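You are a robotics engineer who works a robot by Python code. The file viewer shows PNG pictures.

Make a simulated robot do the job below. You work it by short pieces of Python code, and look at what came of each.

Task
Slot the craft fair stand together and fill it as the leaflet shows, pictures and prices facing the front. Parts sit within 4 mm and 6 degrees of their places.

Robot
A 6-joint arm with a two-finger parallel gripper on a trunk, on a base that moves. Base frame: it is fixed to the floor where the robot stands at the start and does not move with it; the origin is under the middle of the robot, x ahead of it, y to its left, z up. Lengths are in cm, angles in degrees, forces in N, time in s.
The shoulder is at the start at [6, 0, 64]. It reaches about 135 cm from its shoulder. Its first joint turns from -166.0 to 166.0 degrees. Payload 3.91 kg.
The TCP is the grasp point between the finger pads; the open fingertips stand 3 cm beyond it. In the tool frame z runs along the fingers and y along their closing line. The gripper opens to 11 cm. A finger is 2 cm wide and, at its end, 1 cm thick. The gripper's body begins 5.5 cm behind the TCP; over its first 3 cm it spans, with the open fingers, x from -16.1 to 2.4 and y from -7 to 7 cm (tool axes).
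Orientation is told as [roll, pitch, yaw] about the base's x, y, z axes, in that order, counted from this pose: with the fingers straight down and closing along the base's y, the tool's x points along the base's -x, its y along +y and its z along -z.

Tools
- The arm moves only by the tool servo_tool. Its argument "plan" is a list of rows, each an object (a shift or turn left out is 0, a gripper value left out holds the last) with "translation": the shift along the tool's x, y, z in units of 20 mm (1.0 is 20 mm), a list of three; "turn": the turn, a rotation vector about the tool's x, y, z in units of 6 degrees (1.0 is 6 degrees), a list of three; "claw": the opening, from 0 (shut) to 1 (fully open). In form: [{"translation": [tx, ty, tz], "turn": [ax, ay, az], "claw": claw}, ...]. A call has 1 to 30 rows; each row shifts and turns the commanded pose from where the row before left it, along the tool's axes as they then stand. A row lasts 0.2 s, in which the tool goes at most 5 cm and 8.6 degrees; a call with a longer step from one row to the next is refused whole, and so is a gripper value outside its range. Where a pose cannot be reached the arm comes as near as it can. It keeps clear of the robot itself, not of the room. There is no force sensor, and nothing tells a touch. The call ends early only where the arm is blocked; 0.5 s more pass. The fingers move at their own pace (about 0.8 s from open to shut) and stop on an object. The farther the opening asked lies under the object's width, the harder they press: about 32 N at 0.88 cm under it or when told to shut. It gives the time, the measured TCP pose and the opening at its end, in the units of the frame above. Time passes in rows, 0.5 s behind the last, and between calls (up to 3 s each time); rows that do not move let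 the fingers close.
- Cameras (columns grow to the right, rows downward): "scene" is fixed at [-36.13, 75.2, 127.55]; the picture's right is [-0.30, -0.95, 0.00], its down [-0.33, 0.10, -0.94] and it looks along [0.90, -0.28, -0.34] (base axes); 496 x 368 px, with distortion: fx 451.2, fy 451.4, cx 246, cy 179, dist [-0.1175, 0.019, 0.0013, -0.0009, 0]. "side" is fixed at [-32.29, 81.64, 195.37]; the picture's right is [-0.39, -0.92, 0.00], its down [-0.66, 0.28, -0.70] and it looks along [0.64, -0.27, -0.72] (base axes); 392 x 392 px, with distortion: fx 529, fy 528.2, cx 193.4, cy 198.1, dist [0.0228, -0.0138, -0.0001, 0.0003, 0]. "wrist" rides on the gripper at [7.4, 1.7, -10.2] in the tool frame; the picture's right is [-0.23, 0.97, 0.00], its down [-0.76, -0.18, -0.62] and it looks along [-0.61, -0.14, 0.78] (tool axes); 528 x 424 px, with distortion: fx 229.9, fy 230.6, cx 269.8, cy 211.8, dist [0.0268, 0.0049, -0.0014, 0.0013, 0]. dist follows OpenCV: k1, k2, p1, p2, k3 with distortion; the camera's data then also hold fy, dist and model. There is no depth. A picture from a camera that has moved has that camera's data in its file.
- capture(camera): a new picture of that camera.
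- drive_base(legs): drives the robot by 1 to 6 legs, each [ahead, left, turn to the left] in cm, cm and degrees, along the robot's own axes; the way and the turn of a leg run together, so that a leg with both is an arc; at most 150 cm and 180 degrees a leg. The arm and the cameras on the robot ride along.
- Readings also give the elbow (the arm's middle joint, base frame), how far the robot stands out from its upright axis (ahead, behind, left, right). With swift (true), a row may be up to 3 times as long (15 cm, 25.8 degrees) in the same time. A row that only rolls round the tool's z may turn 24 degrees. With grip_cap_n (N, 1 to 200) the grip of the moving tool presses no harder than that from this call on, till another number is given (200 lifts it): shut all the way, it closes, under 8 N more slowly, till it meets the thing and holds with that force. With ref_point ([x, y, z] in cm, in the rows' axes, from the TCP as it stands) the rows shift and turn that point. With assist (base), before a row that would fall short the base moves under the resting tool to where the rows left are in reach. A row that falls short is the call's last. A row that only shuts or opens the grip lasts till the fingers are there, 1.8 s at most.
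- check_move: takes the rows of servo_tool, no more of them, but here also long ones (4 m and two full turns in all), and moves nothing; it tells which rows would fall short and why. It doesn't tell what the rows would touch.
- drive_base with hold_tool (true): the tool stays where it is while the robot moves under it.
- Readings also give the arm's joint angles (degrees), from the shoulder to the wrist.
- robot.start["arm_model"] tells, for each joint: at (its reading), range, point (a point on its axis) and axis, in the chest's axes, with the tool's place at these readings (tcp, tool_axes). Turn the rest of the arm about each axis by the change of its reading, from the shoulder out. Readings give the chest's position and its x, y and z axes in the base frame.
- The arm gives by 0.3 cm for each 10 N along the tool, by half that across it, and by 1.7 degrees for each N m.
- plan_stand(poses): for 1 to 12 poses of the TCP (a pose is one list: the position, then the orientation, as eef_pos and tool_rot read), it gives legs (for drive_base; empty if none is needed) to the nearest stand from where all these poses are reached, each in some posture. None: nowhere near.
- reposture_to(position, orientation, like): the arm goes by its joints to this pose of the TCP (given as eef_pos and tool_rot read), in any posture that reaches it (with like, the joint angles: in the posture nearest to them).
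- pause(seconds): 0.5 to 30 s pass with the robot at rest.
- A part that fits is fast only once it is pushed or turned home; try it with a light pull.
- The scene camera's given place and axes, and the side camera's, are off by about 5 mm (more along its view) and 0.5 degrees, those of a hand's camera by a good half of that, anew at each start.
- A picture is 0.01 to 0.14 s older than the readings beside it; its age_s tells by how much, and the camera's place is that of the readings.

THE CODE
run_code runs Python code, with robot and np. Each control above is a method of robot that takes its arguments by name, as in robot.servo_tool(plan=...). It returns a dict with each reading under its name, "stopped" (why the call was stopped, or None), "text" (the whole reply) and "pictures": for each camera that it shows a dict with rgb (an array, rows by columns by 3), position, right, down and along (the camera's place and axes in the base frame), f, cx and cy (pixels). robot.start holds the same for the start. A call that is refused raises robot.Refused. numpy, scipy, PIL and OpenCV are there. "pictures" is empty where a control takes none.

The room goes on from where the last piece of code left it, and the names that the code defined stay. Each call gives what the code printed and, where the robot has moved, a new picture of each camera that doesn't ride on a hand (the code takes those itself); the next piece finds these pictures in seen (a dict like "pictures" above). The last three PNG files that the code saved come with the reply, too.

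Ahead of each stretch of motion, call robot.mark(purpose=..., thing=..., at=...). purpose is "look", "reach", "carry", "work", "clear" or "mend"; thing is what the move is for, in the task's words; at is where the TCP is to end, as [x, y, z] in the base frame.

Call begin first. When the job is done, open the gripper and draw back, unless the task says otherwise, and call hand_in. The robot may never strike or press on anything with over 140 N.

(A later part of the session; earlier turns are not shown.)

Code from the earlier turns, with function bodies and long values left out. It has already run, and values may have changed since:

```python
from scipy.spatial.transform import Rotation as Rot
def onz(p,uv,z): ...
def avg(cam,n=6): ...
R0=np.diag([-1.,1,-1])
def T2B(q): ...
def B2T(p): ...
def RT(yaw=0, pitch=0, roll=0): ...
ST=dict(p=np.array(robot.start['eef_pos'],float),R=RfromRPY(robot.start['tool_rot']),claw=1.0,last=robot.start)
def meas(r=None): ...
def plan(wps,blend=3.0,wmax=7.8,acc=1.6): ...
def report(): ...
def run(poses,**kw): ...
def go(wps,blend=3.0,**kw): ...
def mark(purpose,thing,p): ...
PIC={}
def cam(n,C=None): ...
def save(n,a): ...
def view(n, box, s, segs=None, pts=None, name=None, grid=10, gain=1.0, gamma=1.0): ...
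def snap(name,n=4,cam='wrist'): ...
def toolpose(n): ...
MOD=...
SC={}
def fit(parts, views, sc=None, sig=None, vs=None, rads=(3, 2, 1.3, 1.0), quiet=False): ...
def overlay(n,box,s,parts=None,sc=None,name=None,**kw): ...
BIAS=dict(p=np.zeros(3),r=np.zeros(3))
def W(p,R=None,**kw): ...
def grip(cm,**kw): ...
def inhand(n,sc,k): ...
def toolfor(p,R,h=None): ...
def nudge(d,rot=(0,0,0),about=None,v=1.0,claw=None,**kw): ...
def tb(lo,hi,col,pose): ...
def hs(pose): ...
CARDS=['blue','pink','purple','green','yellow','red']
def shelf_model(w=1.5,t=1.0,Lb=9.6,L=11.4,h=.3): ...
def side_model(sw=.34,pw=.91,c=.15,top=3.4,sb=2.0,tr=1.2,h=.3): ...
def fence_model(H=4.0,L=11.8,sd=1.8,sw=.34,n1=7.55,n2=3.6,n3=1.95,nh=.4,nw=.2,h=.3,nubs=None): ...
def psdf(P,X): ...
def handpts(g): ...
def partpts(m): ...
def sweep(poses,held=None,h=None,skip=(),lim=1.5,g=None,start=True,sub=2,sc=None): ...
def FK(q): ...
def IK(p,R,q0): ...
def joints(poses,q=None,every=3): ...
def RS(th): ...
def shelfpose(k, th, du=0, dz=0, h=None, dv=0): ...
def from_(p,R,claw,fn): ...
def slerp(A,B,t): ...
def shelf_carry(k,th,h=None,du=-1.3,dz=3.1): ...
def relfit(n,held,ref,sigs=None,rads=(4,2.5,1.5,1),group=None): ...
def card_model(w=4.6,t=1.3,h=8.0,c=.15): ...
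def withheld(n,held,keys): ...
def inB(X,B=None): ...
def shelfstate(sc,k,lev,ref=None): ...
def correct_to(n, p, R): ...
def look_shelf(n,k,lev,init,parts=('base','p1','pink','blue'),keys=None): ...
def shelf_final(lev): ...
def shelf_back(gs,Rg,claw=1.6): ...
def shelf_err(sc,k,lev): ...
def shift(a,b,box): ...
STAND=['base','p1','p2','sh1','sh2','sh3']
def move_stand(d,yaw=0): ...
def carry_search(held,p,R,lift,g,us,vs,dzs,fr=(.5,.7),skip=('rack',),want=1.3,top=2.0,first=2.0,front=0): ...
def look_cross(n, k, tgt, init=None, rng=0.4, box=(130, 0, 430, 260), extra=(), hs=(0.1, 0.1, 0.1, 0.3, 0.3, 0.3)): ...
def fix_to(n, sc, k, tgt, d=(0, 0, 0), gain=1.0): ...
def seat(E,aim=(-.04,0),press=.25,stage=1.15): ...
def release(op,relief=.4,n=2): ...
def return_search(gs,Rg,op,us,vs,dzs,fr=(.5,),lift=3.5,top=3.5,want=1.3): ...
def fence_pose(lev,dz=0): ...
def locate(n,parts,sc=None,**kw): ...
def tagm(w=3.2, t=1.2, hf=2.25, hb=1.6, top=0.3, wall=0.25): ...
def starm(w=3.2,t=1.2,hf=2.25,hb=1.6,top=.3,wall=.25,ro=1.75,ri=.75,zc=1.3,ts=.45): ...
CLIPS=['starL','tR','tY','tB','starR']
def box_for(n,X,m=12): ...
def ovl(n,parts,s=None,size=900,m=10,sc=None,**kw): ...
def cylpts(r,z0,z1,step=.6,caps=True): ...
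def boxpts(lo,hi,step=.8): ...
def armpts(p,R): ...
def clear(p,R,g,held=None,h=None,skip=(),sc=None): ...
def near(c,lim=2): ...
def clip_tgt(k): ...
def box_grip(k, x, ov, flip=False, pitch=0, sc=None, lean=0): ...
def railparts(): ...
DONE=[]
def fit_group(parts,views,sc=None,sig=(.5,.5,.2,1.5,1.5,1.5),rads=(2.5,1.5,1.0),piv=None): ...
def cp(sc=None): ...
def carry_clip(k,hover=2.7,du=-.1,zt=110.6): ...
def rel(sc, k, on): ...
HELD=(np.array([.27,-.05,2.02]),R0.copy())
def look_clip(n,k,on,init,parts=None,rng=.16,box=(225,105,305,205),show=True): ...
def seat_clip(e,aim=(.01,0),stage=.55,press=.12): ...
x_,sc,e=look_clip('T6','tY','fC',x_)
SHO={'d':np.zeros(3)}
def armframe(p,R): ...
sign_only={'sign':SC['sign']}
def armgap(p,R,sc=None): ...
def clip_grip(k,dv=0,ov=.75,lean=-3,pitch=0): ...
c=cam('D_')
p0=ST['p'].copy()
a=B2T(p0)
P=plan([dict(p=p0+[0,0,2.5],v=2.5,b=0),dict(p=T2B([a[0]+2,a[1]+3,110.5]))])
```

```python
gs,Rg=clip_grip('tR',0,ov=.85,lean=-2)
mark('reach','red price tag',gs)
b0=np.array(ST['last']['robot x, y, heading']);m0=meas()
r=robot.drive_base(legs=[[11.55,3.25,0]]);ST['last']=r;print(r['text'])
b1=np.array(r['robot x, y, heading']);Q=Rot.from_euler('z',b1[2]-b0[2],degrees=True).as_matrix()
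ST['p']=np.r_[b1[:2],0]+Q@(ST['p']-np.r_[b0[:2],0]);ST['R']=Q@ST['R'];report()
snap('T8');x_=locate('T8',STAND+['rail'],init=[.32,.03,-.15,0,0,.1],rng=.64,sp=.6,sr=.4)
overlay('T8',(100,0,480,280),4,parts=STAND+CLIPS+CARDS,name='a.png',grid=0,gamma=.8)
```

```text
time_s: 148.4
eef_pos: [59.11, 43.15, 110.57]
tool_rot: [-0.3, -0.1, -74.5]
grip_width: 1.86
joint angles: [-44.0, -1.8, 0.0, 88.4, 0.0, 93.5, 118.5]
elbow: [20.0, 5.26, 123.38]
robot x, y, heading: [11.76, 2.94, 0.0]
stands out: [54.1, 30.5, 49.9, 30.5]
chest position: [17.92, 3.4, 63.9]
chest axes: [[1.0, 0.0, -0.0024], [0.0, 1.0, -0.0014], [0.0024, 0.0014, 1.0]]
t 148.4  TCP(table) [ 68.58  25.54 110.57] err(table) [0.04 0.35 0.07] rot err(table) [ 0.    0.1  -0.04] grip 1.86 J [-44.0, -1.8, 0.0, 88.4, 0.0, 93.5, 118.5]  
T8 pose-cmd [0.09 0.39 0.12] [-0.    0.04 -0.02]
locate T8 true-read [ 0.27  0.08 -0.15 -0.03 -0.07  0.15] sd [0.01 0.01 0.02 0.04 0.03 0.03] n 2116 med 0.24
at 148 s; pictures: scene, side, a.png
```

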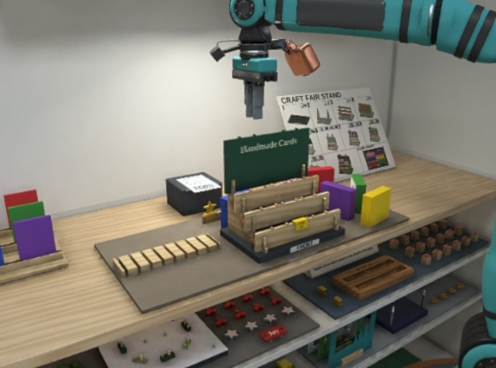

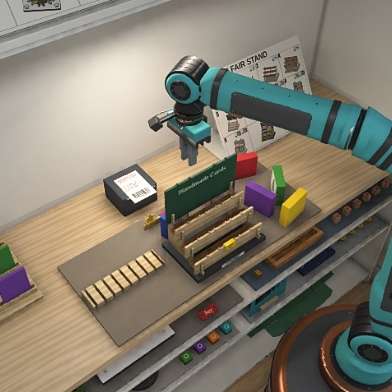

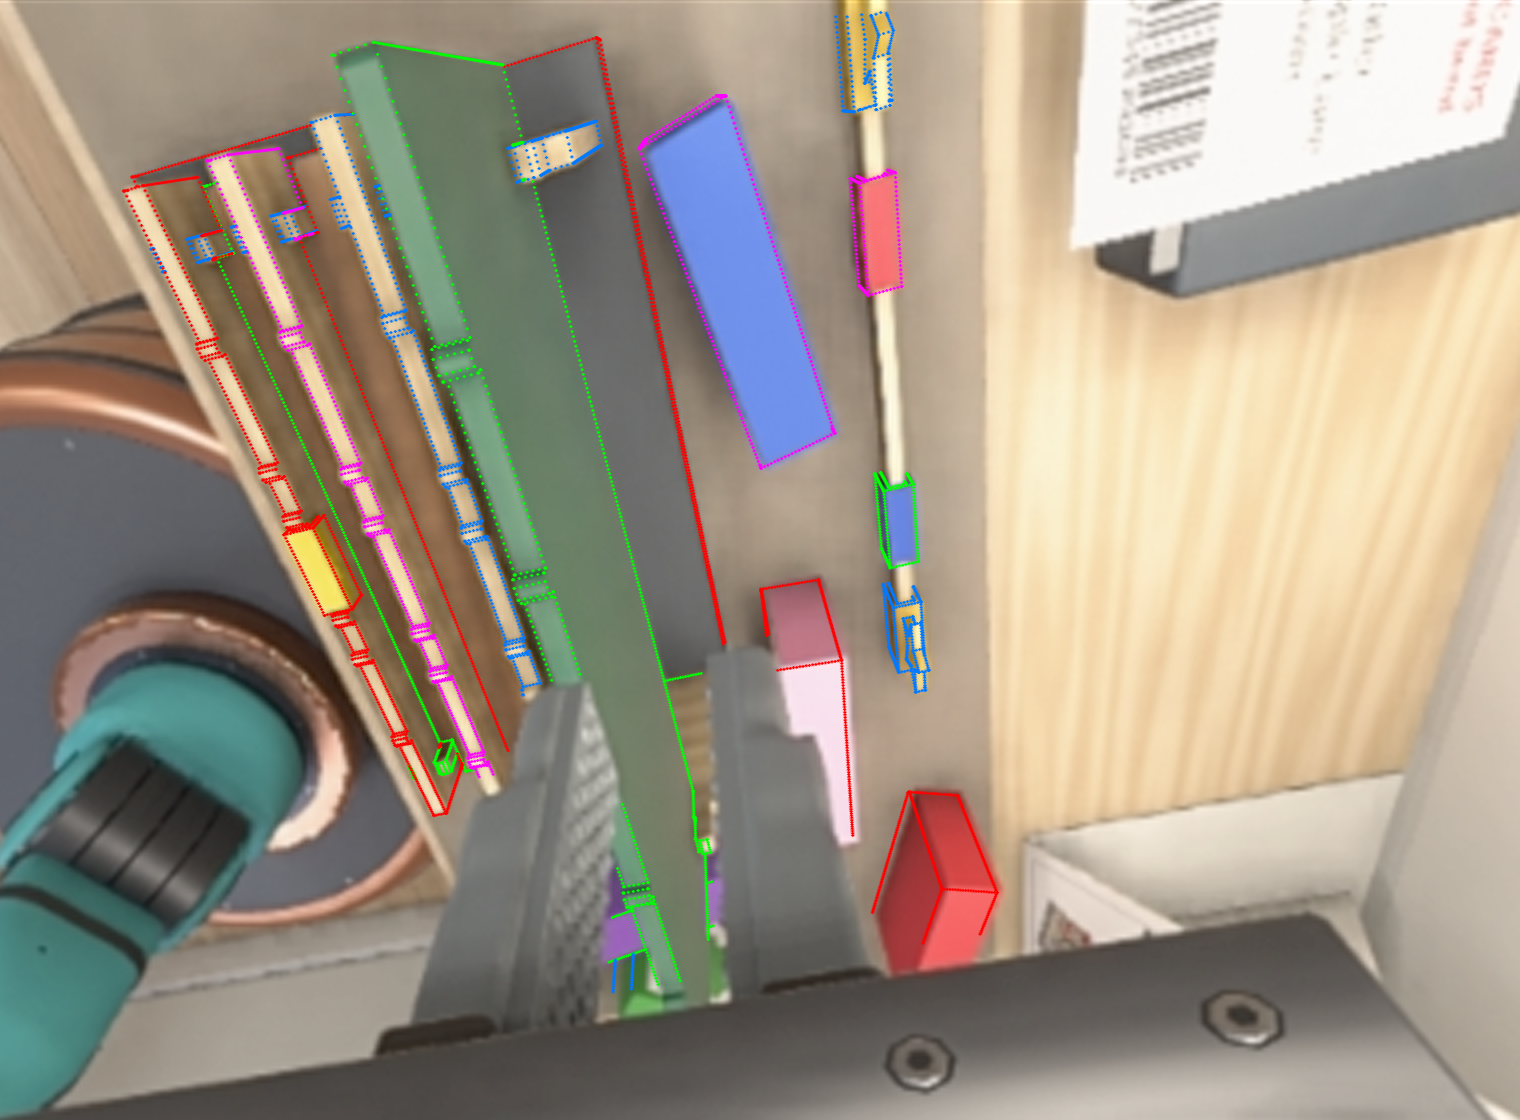

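```python
ST['p']=ST['p']+T2B([.31,.52,.04]);ST['R']=Rot.from_euler('z',-.08,degrees=True).as_matrix()@ST['R']
BIAS['p']=T2B([.08,.05,.2]); BIAS['r']=T2B(np.radians([.1,-.1,.2]))
for k in ['tR','tB','starL','starR']: print(k,[round(float(armgap(*clip_grip(k,0,ov=.85,lean=l,pitch=pt))),2) for l,pt in [(0,0),(-2,0),(-3,0),(-2,3),(-2,-3)]])
gs,Rg=clip_grip('tR',-.2,ov=.85,lean=-2)
a=B2T(gs)
wp=[W(T2B([a[0]+.5,a[1],109.5]),Rg,b=5,claw=1.9/11),W(gs+T2B([.1,0,6]),b=0),W(gs+[0,0,1.4],v=2)]
P=plan(wp);sweep(P,lim=2.5);run(P)
snap('T9');x_=locate('T9',railparts()+['blue','pink'],init=[.3,.1,.05,0,0,.05],rng=.32)
print('TCP true',B2T(toolpose('T9')[0]),'want',B2T(gs),'armgap',armgap(*toolpose('T9')))
overlay('T9',(170,60,390,260),6,parts=railparts()+['blue','pink'],name='a.png',grid=0,gamma=.8)
```

```text
tR [1.69, 1.97, 2.1, 1.84, 1.95]
tB [1.33, 1.59, 1.73, 1.72, 1.59]
starL [1.57, 1.76, 1.87, 1.74, 1.63]
starR [1.59, 1.88, 2.02, 1.87, 1.94]
11 rows; nearest: tip-tR 0.62@11, tip-rail 1.04@11, fing-blue 1.11@11, tip-blue 1.42@11
t 150.9  TCP(table) [76.6  27.65 86.53] err(table) [-0.22 -0.28  0.08] rot err(table) [-0.1 -0.1  0.1] grip 1.86 J [-42.1, 8.1, 0.0, 102.3, 0.9, 71.3, 116.2]  
T9 pose-cmd [-0.19 -0.24  0.09] [-0.09 -0.09  0.12]
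locate T9 true-read [ 0.34  0.29  0.12  0.03 -0.04 -0.14] sd [0.01 0.01 0.02 0.09 0.1  0.07] n 460 med 0.34
TCP true [76.97 27.98 86.66] want [76.9  27.98 85.25] armgap 3.0520404105824444
at 151 s; pictures: scene, side, a.png
```

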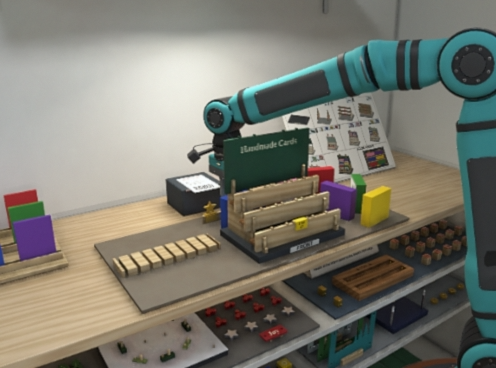

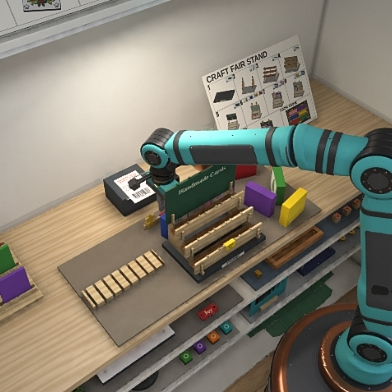

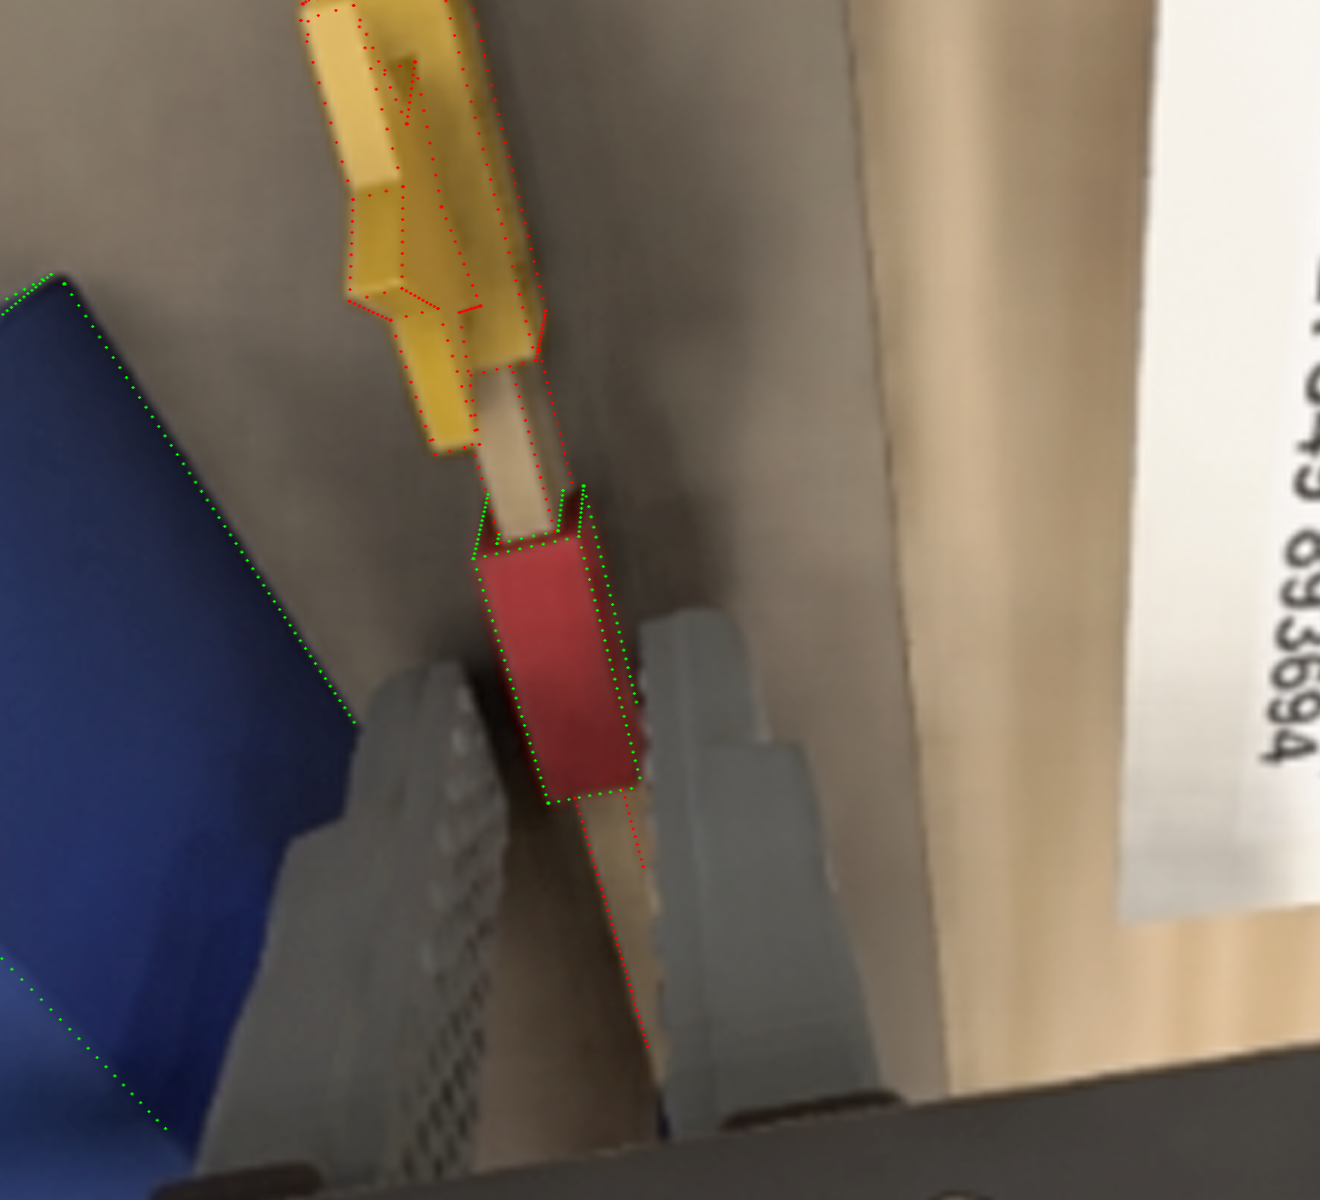

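```python
def take_clip(n0,n,k,gs,Rg,x0):
    global HELD
    PIC['S0_']=avg('scene')
    p,R=correct_to(n0,gs+T2B([.04,0,0]),Rg);z0=meas()[0][2];want=ST['p'][2]-p[2]
    go([dict(p=p,R=R,v=1.0)]);got=z0-meas()[0][2];print('went %.2f of %.2f'%(got,want))
    if got<want-.3: return None
    grip(0)
    snap(n);x=locate(n,[q for q in railparts() if q!=k]+['blue','pink'],init=x0,rng=.16)
    sc=cp();sc[k][2]=toolpose(n)[1]@R0;fit([k],[n],sc=sc,sig={k:[.1,.06,.06,.5,.7,.3]},rads=(1.5,1,1));h=inhand(n,sc,k);HELD=(h[0],h[1])
    print('TCP true',B2T(toolpose(n)[0]),'armgap',armgap(*toolpose(n)))
    overlay(n,(200,100,340,240),7,parts=railparts()+['blue','pink'],sc=sc,name='a.png',grid=0,gamma=.7)
    PIC['S_']=avg('scene');PIC['D_']=avg('side')
    save('b.png',np.hstack([overlay(q,(205,110,345,250),6,parts=['sign','p1','p2'],grid=0,gamma=.7) for q in ('S0_','S_')]))
    return x
x_=take_clip('T9','T10','tR',gs,Rg,x_)
```

```text
t 151.8  TCP(table) [76.77 27.69 84.91] err(table) [-0.03 -0.24 -0.13] rot err(table) [-0.26 -0.13 -0.12] grip 1.86 J [-42.1, 8.5, 0.0, 103.4, 0.8, 69.8, 116.2]  
went 1.62 of 1.41
t 152.3  TCP(table) [76.74 27.73 84.95] err(table) [-0.06 -0.2  -0.09] rot err(table) [-0.06 -0.03 -0.12] grip 1.09 J [-42.1, 8.5, 0.0, 103.3, 0.8, 69.9, 116.2]  
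T10 pose-cmd [-0.11 -0.12 -0.03] [-0.12 -0.01 -0.14]
locate T10 true-read [ 0.26  0.2   0.18  0.05 -0.02 -0.14] sd [0.01 0.01 0.01 0.09 0.1  0.07] n 331 med 0.43
tR [76.8 28.2 83.1] [ -1.94  -0.14 -90.27] d [-0.02  0.   -0.    0.16 -0.14 -0.02] sd [0.03 0.02 0.05 0.46 0.64 0.3 ] {'T10': (45, 0.2)}
in hand tR [ 0.19 -0.07  2.09] [ 0.16 -0.14 -0.02]
TCP true [76.94 28.01 85.19] armgap 1.9503653611030984
at 152 s; pictures: scene, side, a.png, b.png
```

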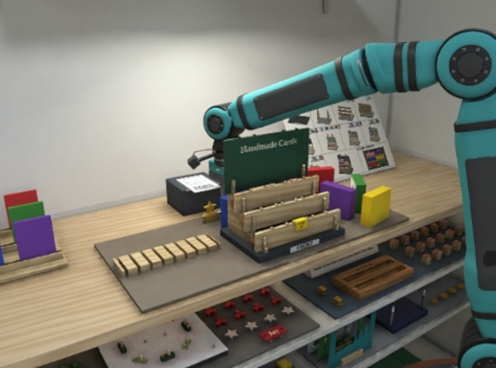

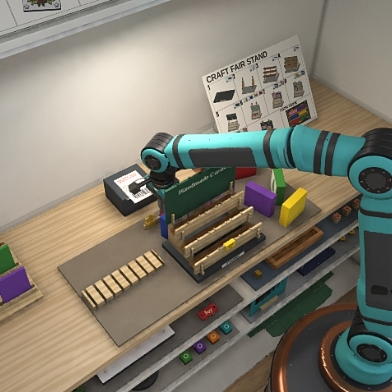

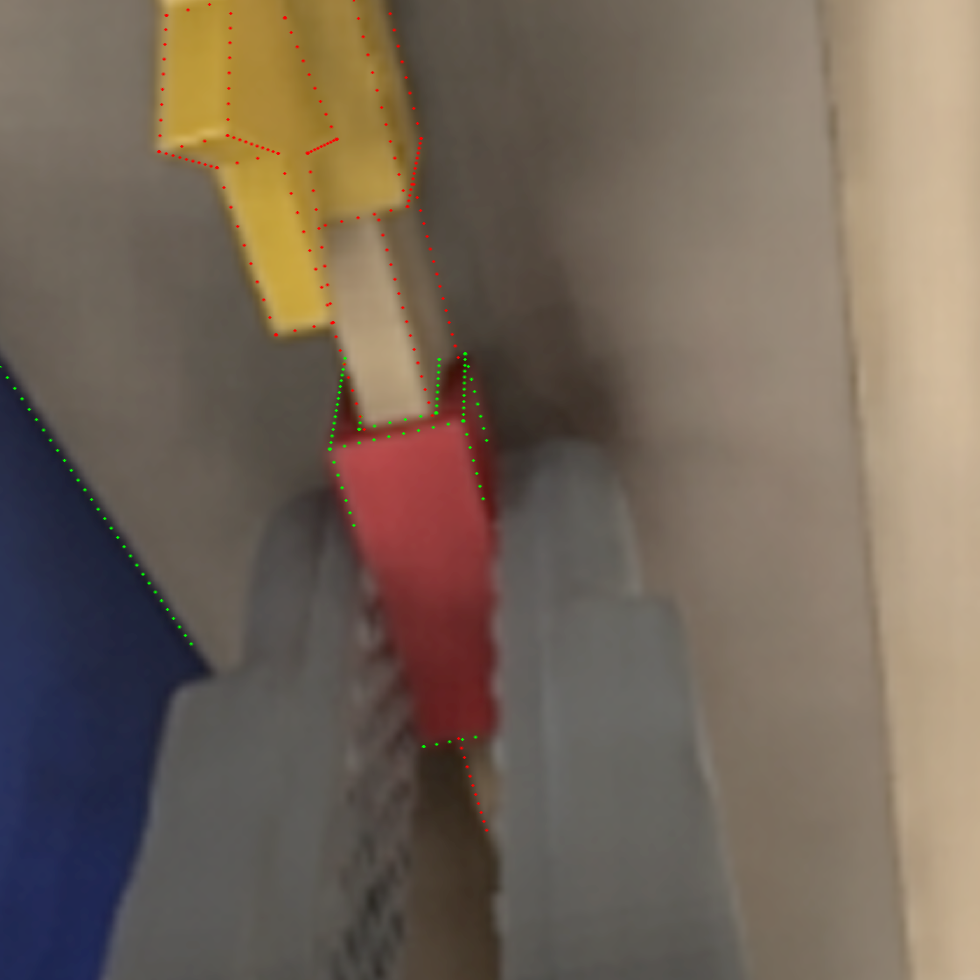

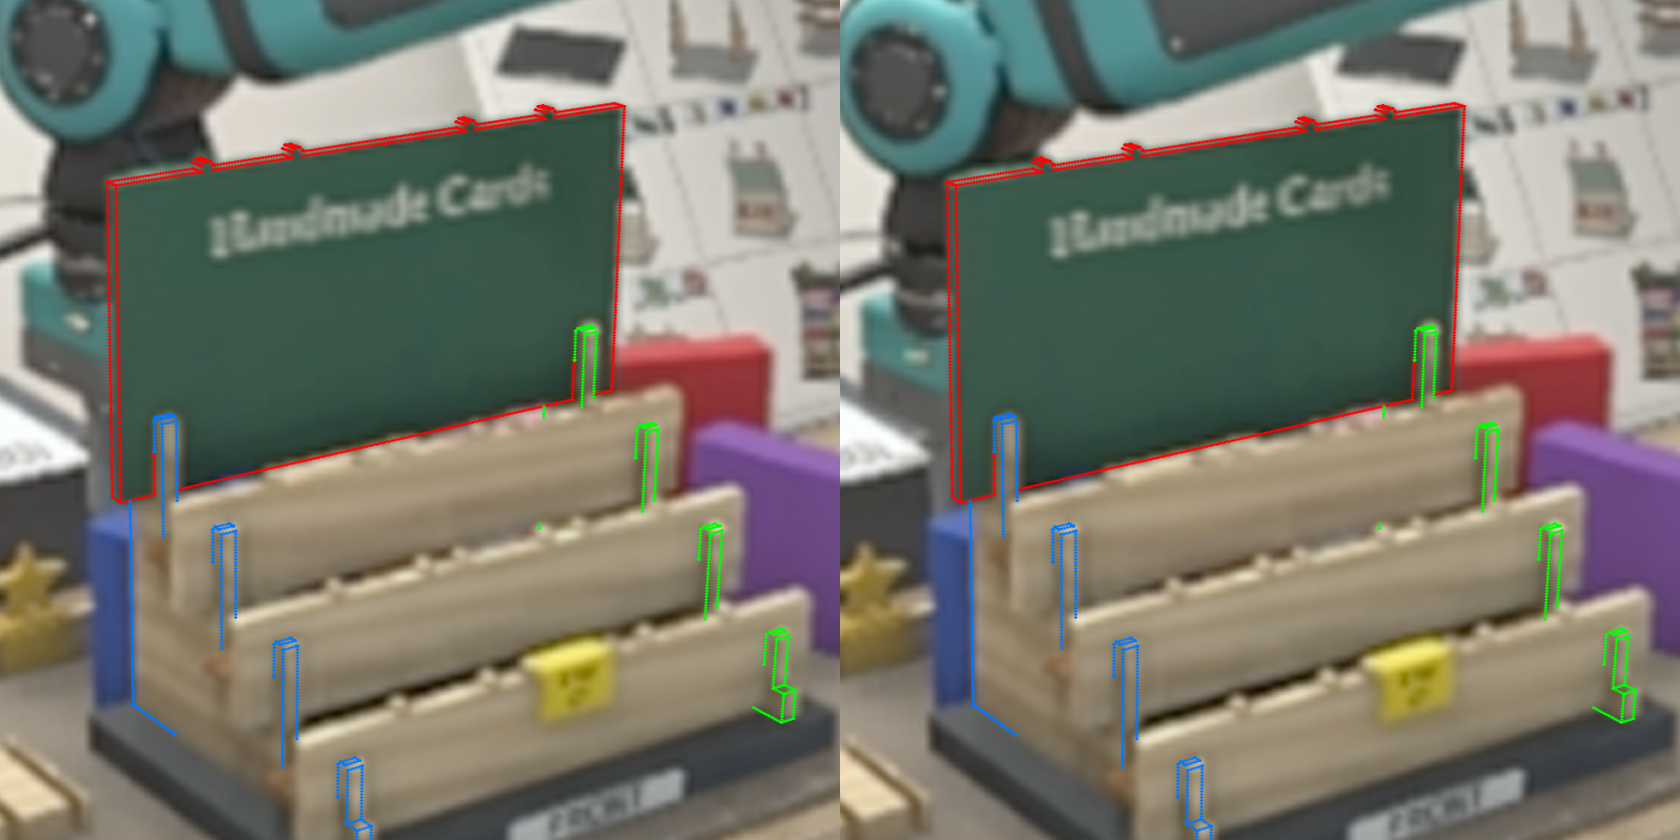

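```python
HELD=(np.array([.19,-.05,2.09]),R0.copy())
BIAS['p']=T2B([.15,-.05,-.02]); BIAS['r']=T2B(np.radians([0,0,.1]))
def clip_tgt(k): return rel(SC,k,'sign' if 'star' in k else 'fC')[2]
P,p=carry_clip('tR',hover=2.4,du=-.06);sweep(P,'tR',skip=('rail',),lim=2.,g=1.1);joints(P)
mark('carry','red price tag',toolfor(*clip_tgt('tR'))[0])
run(P);DONE.append('tR')
FP=['base','fC','sh3','sh1','sh2','fB','fA','tY','p2']
x_,sc,e=look_clip('T11','tR','fC',[.32,.05,-.12,0,0,.1],parts=FP,rng=.32)
```

```text
19 rows; nearest: part-fC 0.28@19, part-table 0.70@0.5, fing-blue 1.52@0.5, tip-fC 1.58@19, tip-blue 1.83@0.5, part-starL 1.90@1.5, tip-table 1.91@0.5
J min [-47.  -2.   0.  67.  -0.  70. 112.] max [-38.  19.   0. 108.   1.  98. 122.] step [ 4. 11.  0. 15.  0.  5.  4.] end [-47.  -1.   0. 108.  -0.  73. 122.]
t 156.6  TCP(table) [54.29 28.04 91.38] err(table) [-0.19 -0.3  -0.12] rot err(table) [0.   0.3  0.26] grip 1.08 J [-55.1, -11.3, 0.0, 117.6, 0.1, 73.8, 129.2]  
T11 pose-cmd [-0.22 -0.28 -0.11] [-0.01  0.21  0.26]
locate T11 true-read [ 0.33  0.03 -0.06 -0.06  0.14  0.09] sd [0.01 0.01 0.01 0.06 0.06 0.04] n 1041 med 0.29
in hand tR [ 0.21 -0.06  2.09] [ 0.05 -0.04 -0.  ]
error [-0.12 -0.19  2.25] rot [-0.13  0.4   0.25]
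at 157 s; pictures: scene, side, a.png
```

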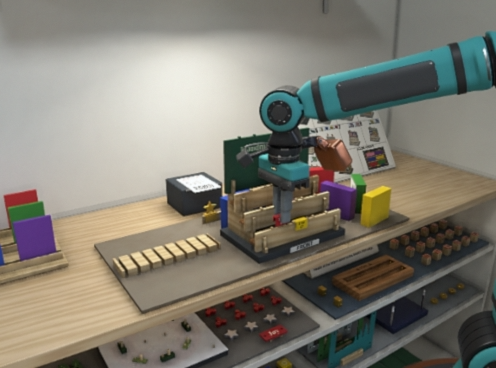

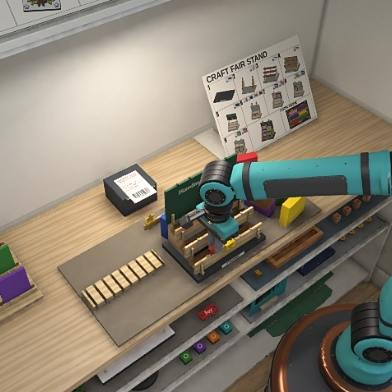

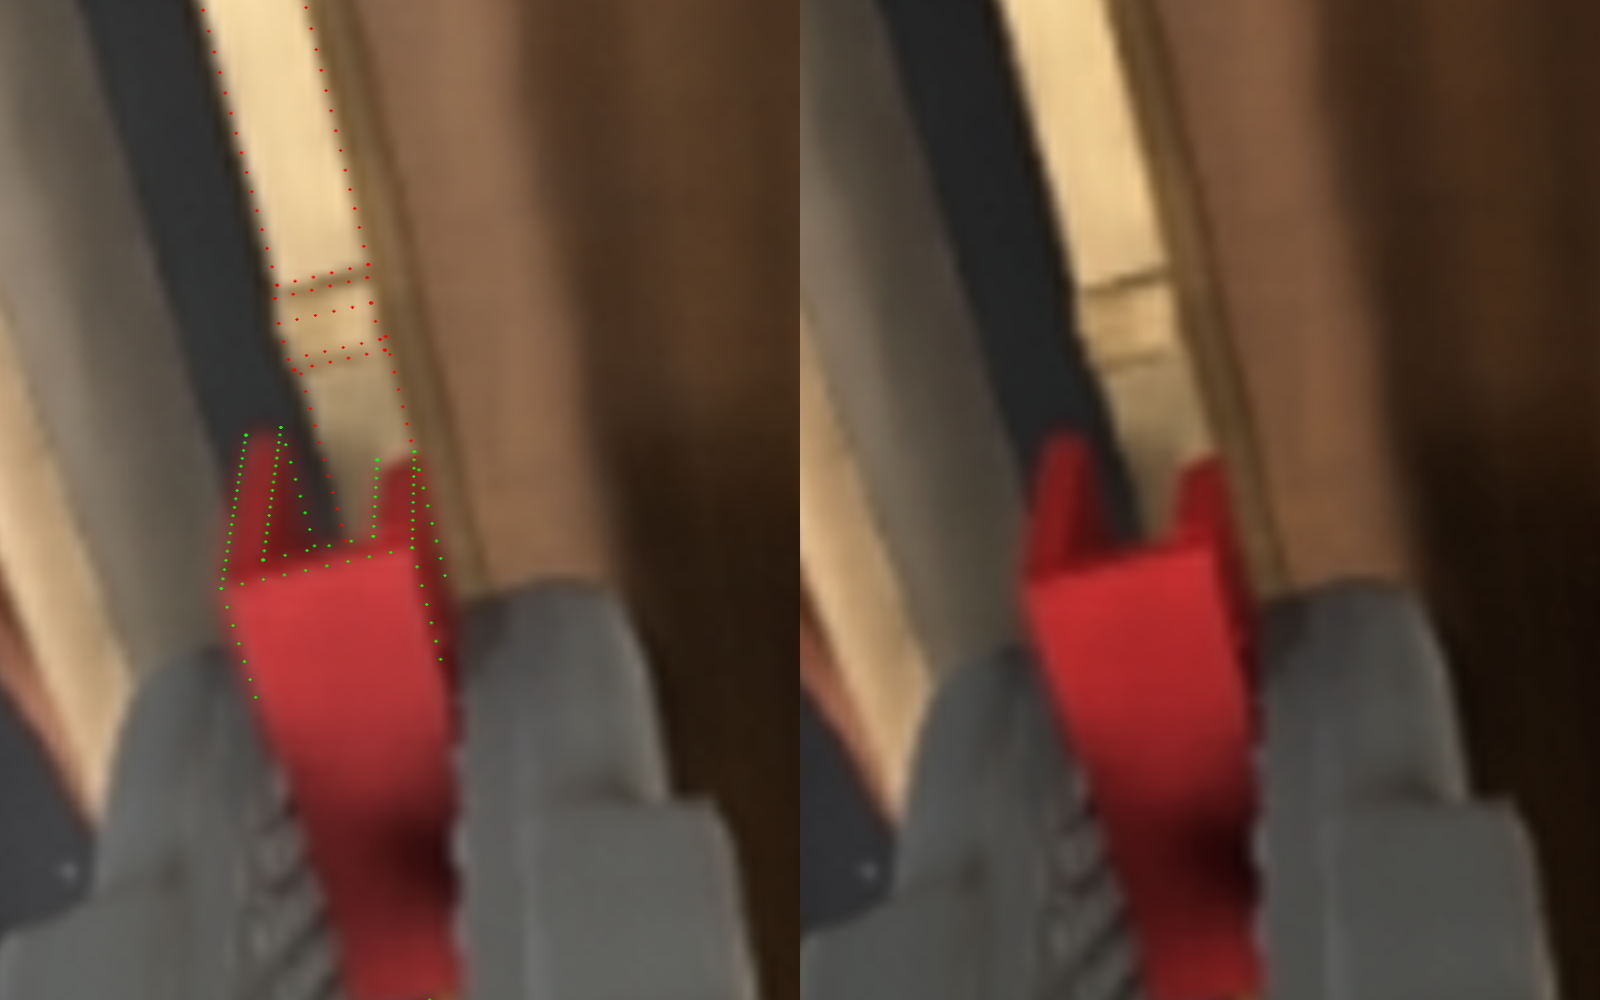

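```python
_FK0=FK
def FK(q):
    p,R=_FK0(q);return p+np.array([11.77,3.35,0]),R
print(FK(ST['last']['joint angles'])[0],meas()[0])
def place_clip(k,on,e,x0,parts,names,thing,stage=1.4):
    mark('work',thing,toolfor(*clip_tgt(k))[0])
    p=ST['p'].copy();d=np.array([-.02-e[0],-e[1],0])
    go([dict(p=p+T2B(d+[0,0,-.2]),v=.4,b=.1),dict(p=p+T2B(d+[0,0,stage-e[2]]),v=.5)])
    x,sc,e=look_clip(names[0],k,on,x0,parts=parts)
    if abs(e[0])>.07 or abs(e[1])>.11 or e[2]>stage+.3: return x,sc,e,False
    ok=seat_clip(e,press=.25)
    x,sc,e=look_clip(names[1],k,on,x,parts=parts);return x,sc,e,ok
x_,sc,e,ok=place_clip('tR','fC',e,x_,FP,['T12','T13'],'red price tag');print(ok)
```

```text
[44.56 41.79 91.53] [44.68 41.69 91.38]
t 157.6  TCP(table) [54.08 28.17 90.64] err(table) [-0.5  -0.37 -0.01] rot err(table) [-0.1   0.3   0.26] grip 1.08 J [-55.3, -11.0, 0.0, 118.2, 0.0, 72.9, 129.5]  
T12 pose-cmd [-0.44 -0.23 -0.02] [-0.06  0.25  0.31]
locate T12 true-read [ 0.44  0.02 -0.11  0.03  0.12  0.1 ] sd [0.01 0.01 0.01 0.06 0.06 0.05] n 1002 med 0.37
in hand tR [ 0.2  -0.06  2.08] [ 0.02 -0.02  0.01]
error [-0.14  0.02  1.45] rot [-0.08  0.4   0.33]
False
at 158 s; pictures: scene, side, a.png
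```

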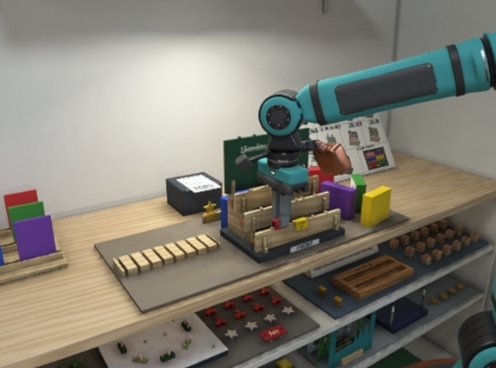

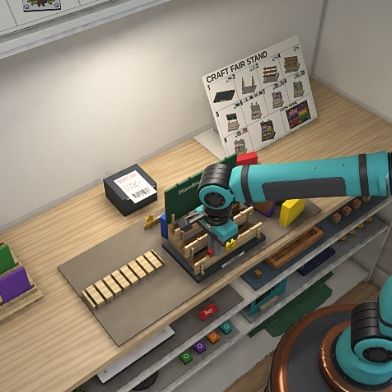

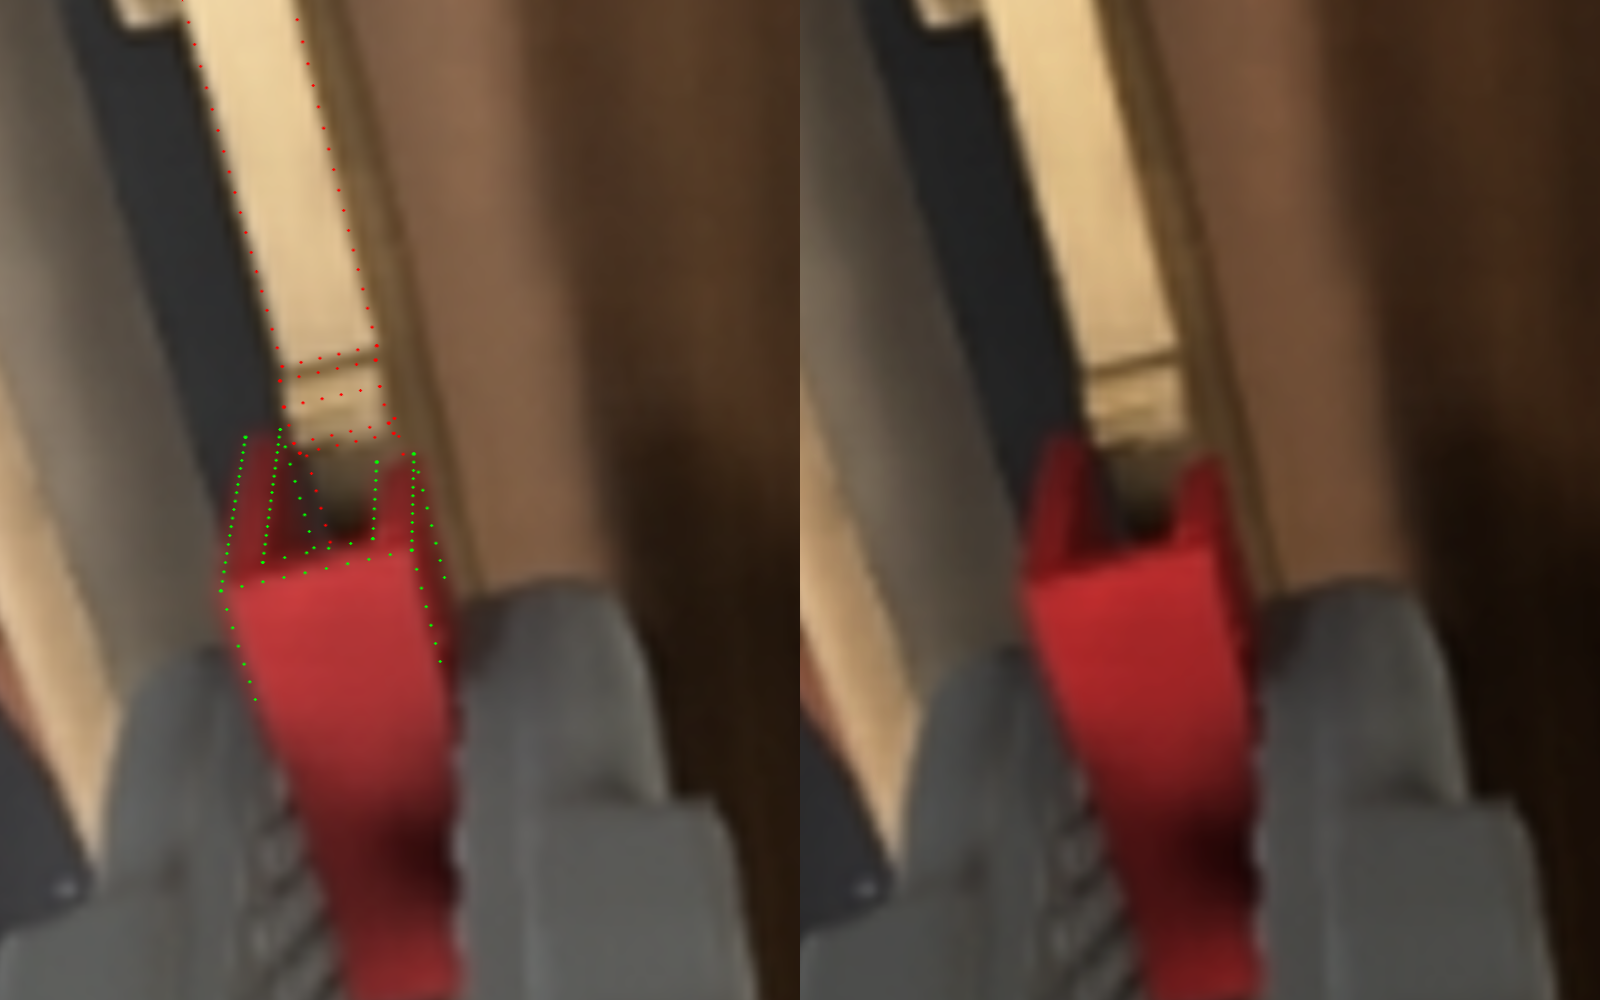

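```python
nudge((.16,0,-.15),v=.3)
x_,sc,e=look_clip('T13','tR','fC',x_,parts=FP)
if abs(e[0])<.07 and abs(e[1])<.11:
    print(seat_clip(e,press=.25));x_,sc,e=look_clip('T14','tR','fC',x_,parts=FP)
```

```text
t 158.1  TCP(table) [54.43 28.48 90.41] err(table) [-0.31 -0.05 -0.09] rot err(table) [-0.1   0.3   0.26] grip 1.08 J [-55.3, -10.8, 0.0, 118.1, 0.0, 72.7, 129.4]  
T13 pose-cmd [-0.28 -0.08 -0.04] [-0.06  0.22  0.25]
locate T13 true-read [ 0.27  0.01 -0.05  0.09  0.01  0.17] sd [0.01 0.01 0.01 0.06 0.07 0.05] n 1014 med 0.37
in hand tR [ 0.19 -0.06  2.08] [ 0.01 -0.02  0.  ]
error [-0.03  0.16  1.33] rot [-0.   -0.04  0.34]
at 158 s; pictures: scene, side, a.png
```

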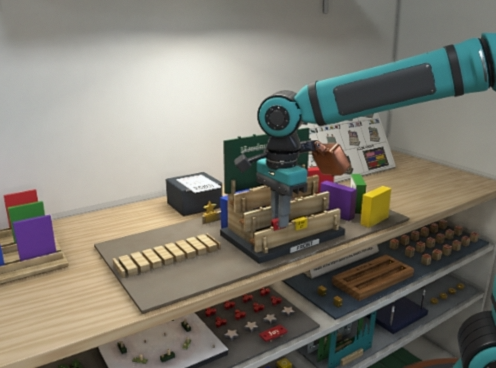

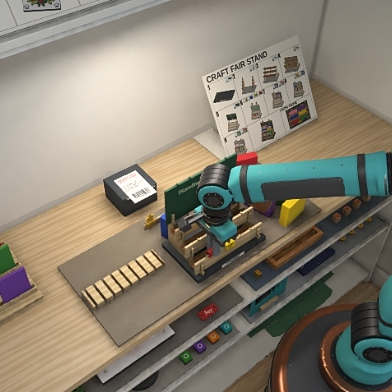

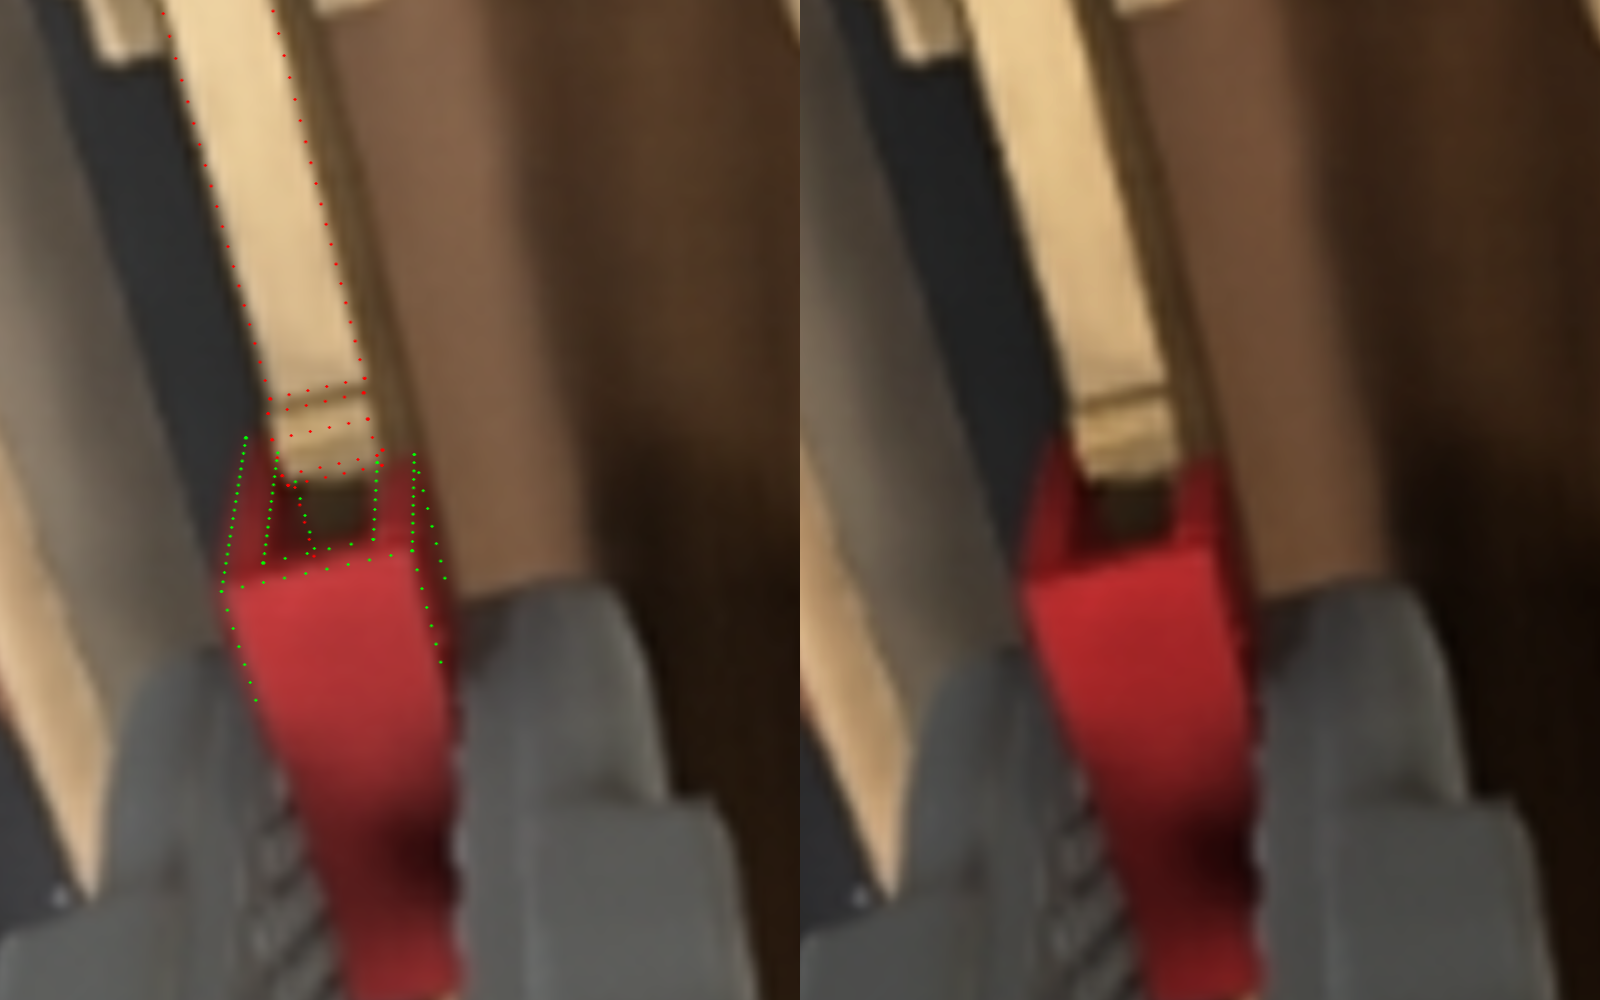

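```python
p=ST['p'].copy();z0=meas()[0][2]
go([dict(p=p+T2B([.14,-.17,-.1]),v=.3,b=0),dict(p=p+T2B([.14,-.17,-.8]),v=.4)]);print('went',z0-meas()[0][2])
x_,sc,e=look_clip('T14','tR','fC',x_,parts=FP)
if abs(e[1])<.13 and e[2]<.8:
    nudge((0,-e[1],-e[2]-.25),v=.5);x_,sc,e=look_clip('T15','tR','fC',x_,parts=FP)
```

```text
t 158.9  TCP(table) [54.46 28.18 89.88] err(table) [-0.43 -0.19  0.18] rot err(table) [-0.    0.3   0.36] grip 1.08 J [-54.9, -10.6, 0.0, 118.7, 0.2, 72.1, 129.1]  
went 0.5300000000000011
T14 pose-cmd [-0.38 -0.15  0.23] [0.01 0.31 0.3 ]
locate T14 true-read [ 0.28  0.01 -0.19 -0.03 -0.05  0.1 ] sd [0.01 0.01 0.01 0.07 0.07 0.05] n 915 med 0.42
in hand tR [ 0.21 -0.06  2.08] [ 0.05 -0.02  0.  ]
error [ 0.07 -0.05  0.67] rot [-0.06  0.08  0.29]
t 159.6  TCP(table) [54.56 28.19 89.09] err(table) [-0.32 -0.23  0.3 ] rot err(table) [-0.1   0.4   0.26] grip 1.08 J [-54.9, -10.4, 0.0, 119.5, 0.2, 71.1, 129.0]  
T15 pose-cmd [-0.39 -0.23  0.29] [-0.06  0.36  0.28]
locate T15 true-read [ 0.24  0.03 -0.12  0.11  0.28  0.13] sd [0.   0.01 0.01 0.06 0.06 0.04] n 792 med 0.39
in hand tR [ 0.19 -0.06  2.09] [ 0.04 -0.   -0.  ]
error [-0.02 -0.08 -0.13] rot [0.01 0.57 0.33]
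at 160 s; pictures: scene, side, a.png
```

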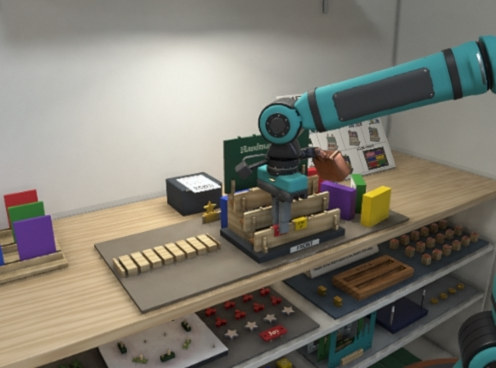

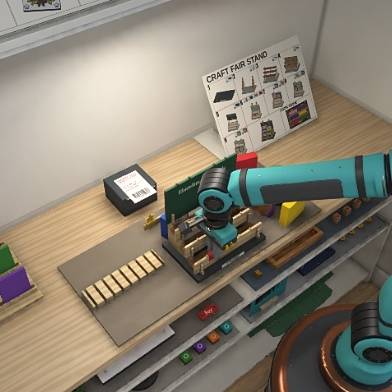

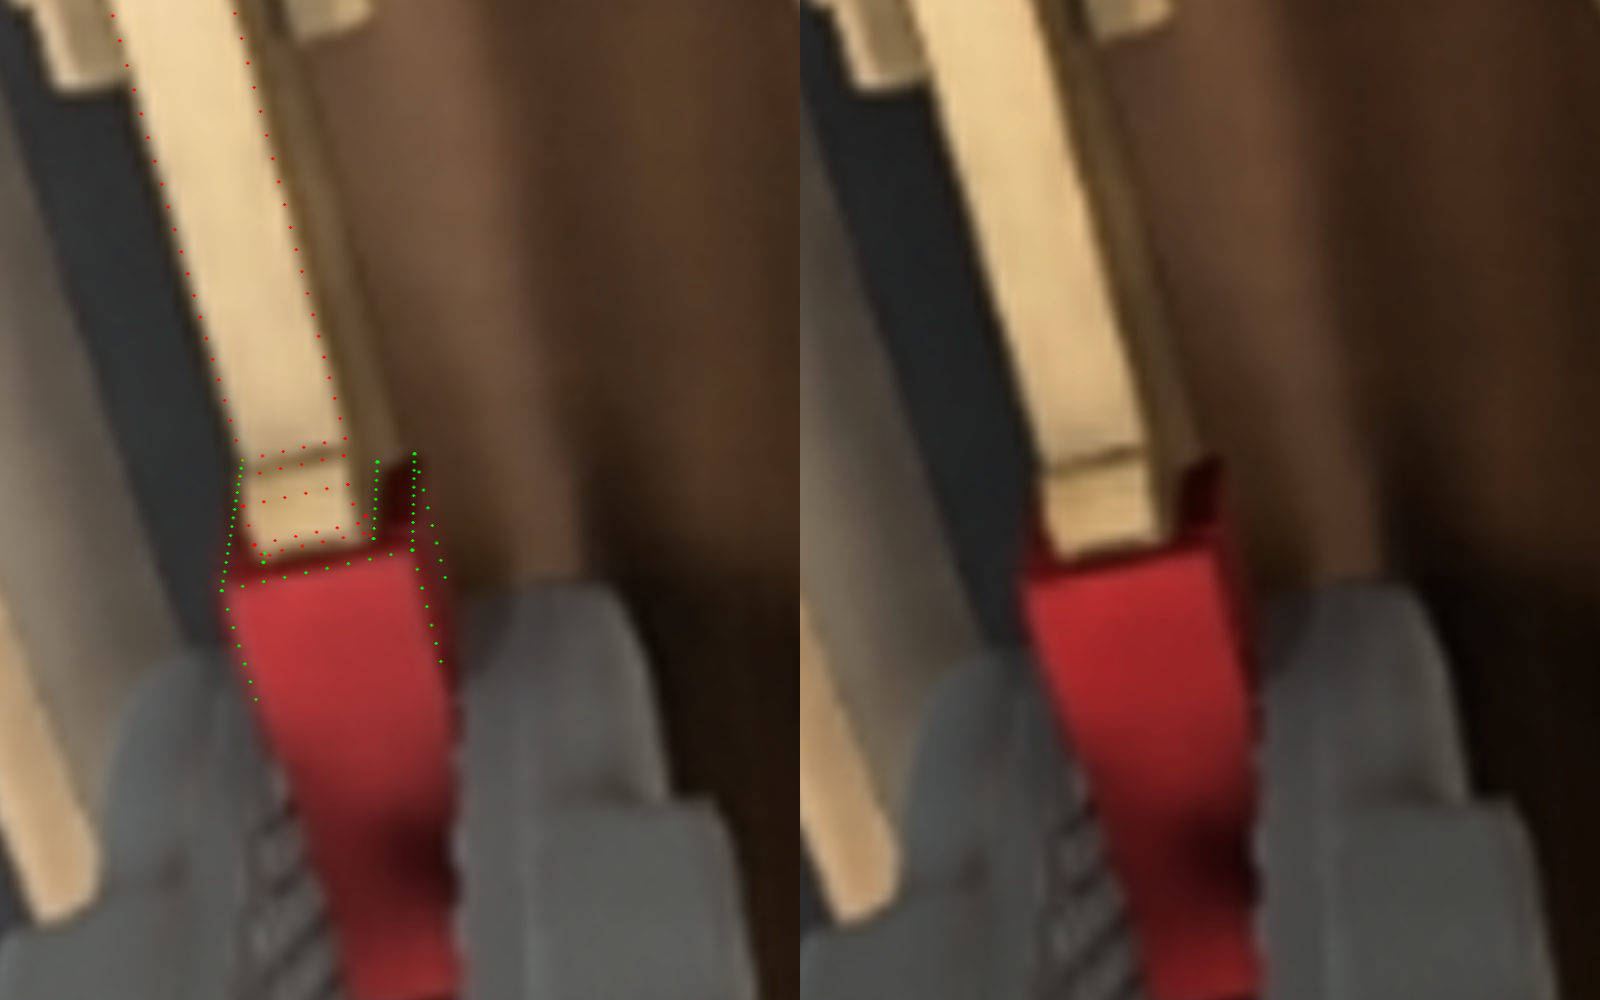

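```python
def leave_clip(k,thing,nxt):
    mark('clear',thing,ST['p']+[0,0,3]);release(1.9,.25);SC[k][1:]=clip_tgt(k);SC[k][1]=SC[k][1]-[0,0,.04]
def over_to(gs,Rg,zt=109.3,hover=8.6,op=1.9):
    p0=ST['p'].copy();a=B2T(p0);b=B2T(gs)
    wp=[dict(p=p0+[0,0,2.2],v=2.5,b=0),dict(p=T2B([a[0]+2,a[1],zt]),b=7),W(T2B([b[0]+.3,b[1],zt]),Rg,b=7,claw=op/11),W(gs+T2B([.1,0,hover]))]
    return plan(wp)
leave_clip('tR','red price tag',None)
BIAS['p']=T2B([.12,.02,.15]); BIAS['r']=T2B(np.radians([-.05,-.1,-.05]))
gs,Rg=clip_grip('tB',0,ov=.8,lean=-2.5,pitch=3);print('armgap',armgap(gs,Rg))
P=over_to(gs,Rg);b=sweep(P,lim=2.5);joints(P)
def chk_cards(n,ks):
    sc1=cp();fit(ks,[n],sc=sc1,sig={k:[.3,.3,.02,.1,.1,2] for k in CARDS},rads=(2.5,1.5,1));return sc1
if min(v[0] for k,v in b.items() if k[1]=='sign')>1.3 if any(k[1]=='sign' for k in b) else True:
    mark('reach','blue price tag',gs);run(P)
    snap('T16');x_=locate('T16',railparts()+['blue','pink'],init=[.3,.2,.05,0,0,-.1],rng=.32)
    print('TCP true',B2T(toolpose('T16')[0]),'want',B2T(gs))
    overlay('T16',(100,0,480,280),4,parts=railparts()+['blue','pink','red','base'],name='a.png',grid=0,gamma=.8)
```

```text
t 160.4  TCP(table) [54.55 28.2  89.11] err(table) [-0.33 -0.21  0.07] rot err(table) [-0.4  -0.1  -0.24] grip 1.87 J [-55.2, -10.4, 0.0, 119.4, -0.3, 71.1, 130.0]  
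armgap 1.828355224063662
15 rows; nearest: tip-tR 0.02@0.5, tip-fC 0.39@0.5, fing-fB 0.97@0.5, tip-fB 1.27@1.5, tip-sh2 2.06@0.5
J min [-55. -11.   0.  87.  -2.  71. 109.] max [-35.   4.   0. 119.  -0.  95. 130.] step [4. 3. 0. 5. 0. 4. 4.] end [-35.   4.   0.  99.  -2.  80. 110.]
t 163.9  TCP(table) [76.67 18.11 93.58] err(table) [-0.24 -0.22 -0.16] rot err(table) [0.15 0.   0.24] grip 1.87 J [-35.0, 3.7, 0.0, 100.0, -1.9, 79.4, 109.5]  
T16 pose-cmd [-0.27 -0.12 -0.13] [ 0.12 -0.08  0.28]
locate T16 true-read [ 0.42  0.29  0.38 -0.06 -0.01  0.05] sd [0.02 0.02 0.04 0.1  0.11 0.07] n 476 med 0.28
TCP true [77.05 18.5  93.99] want [76.93 18.35 85.29]
at 164 s; pictures: scene, side, a.png
```

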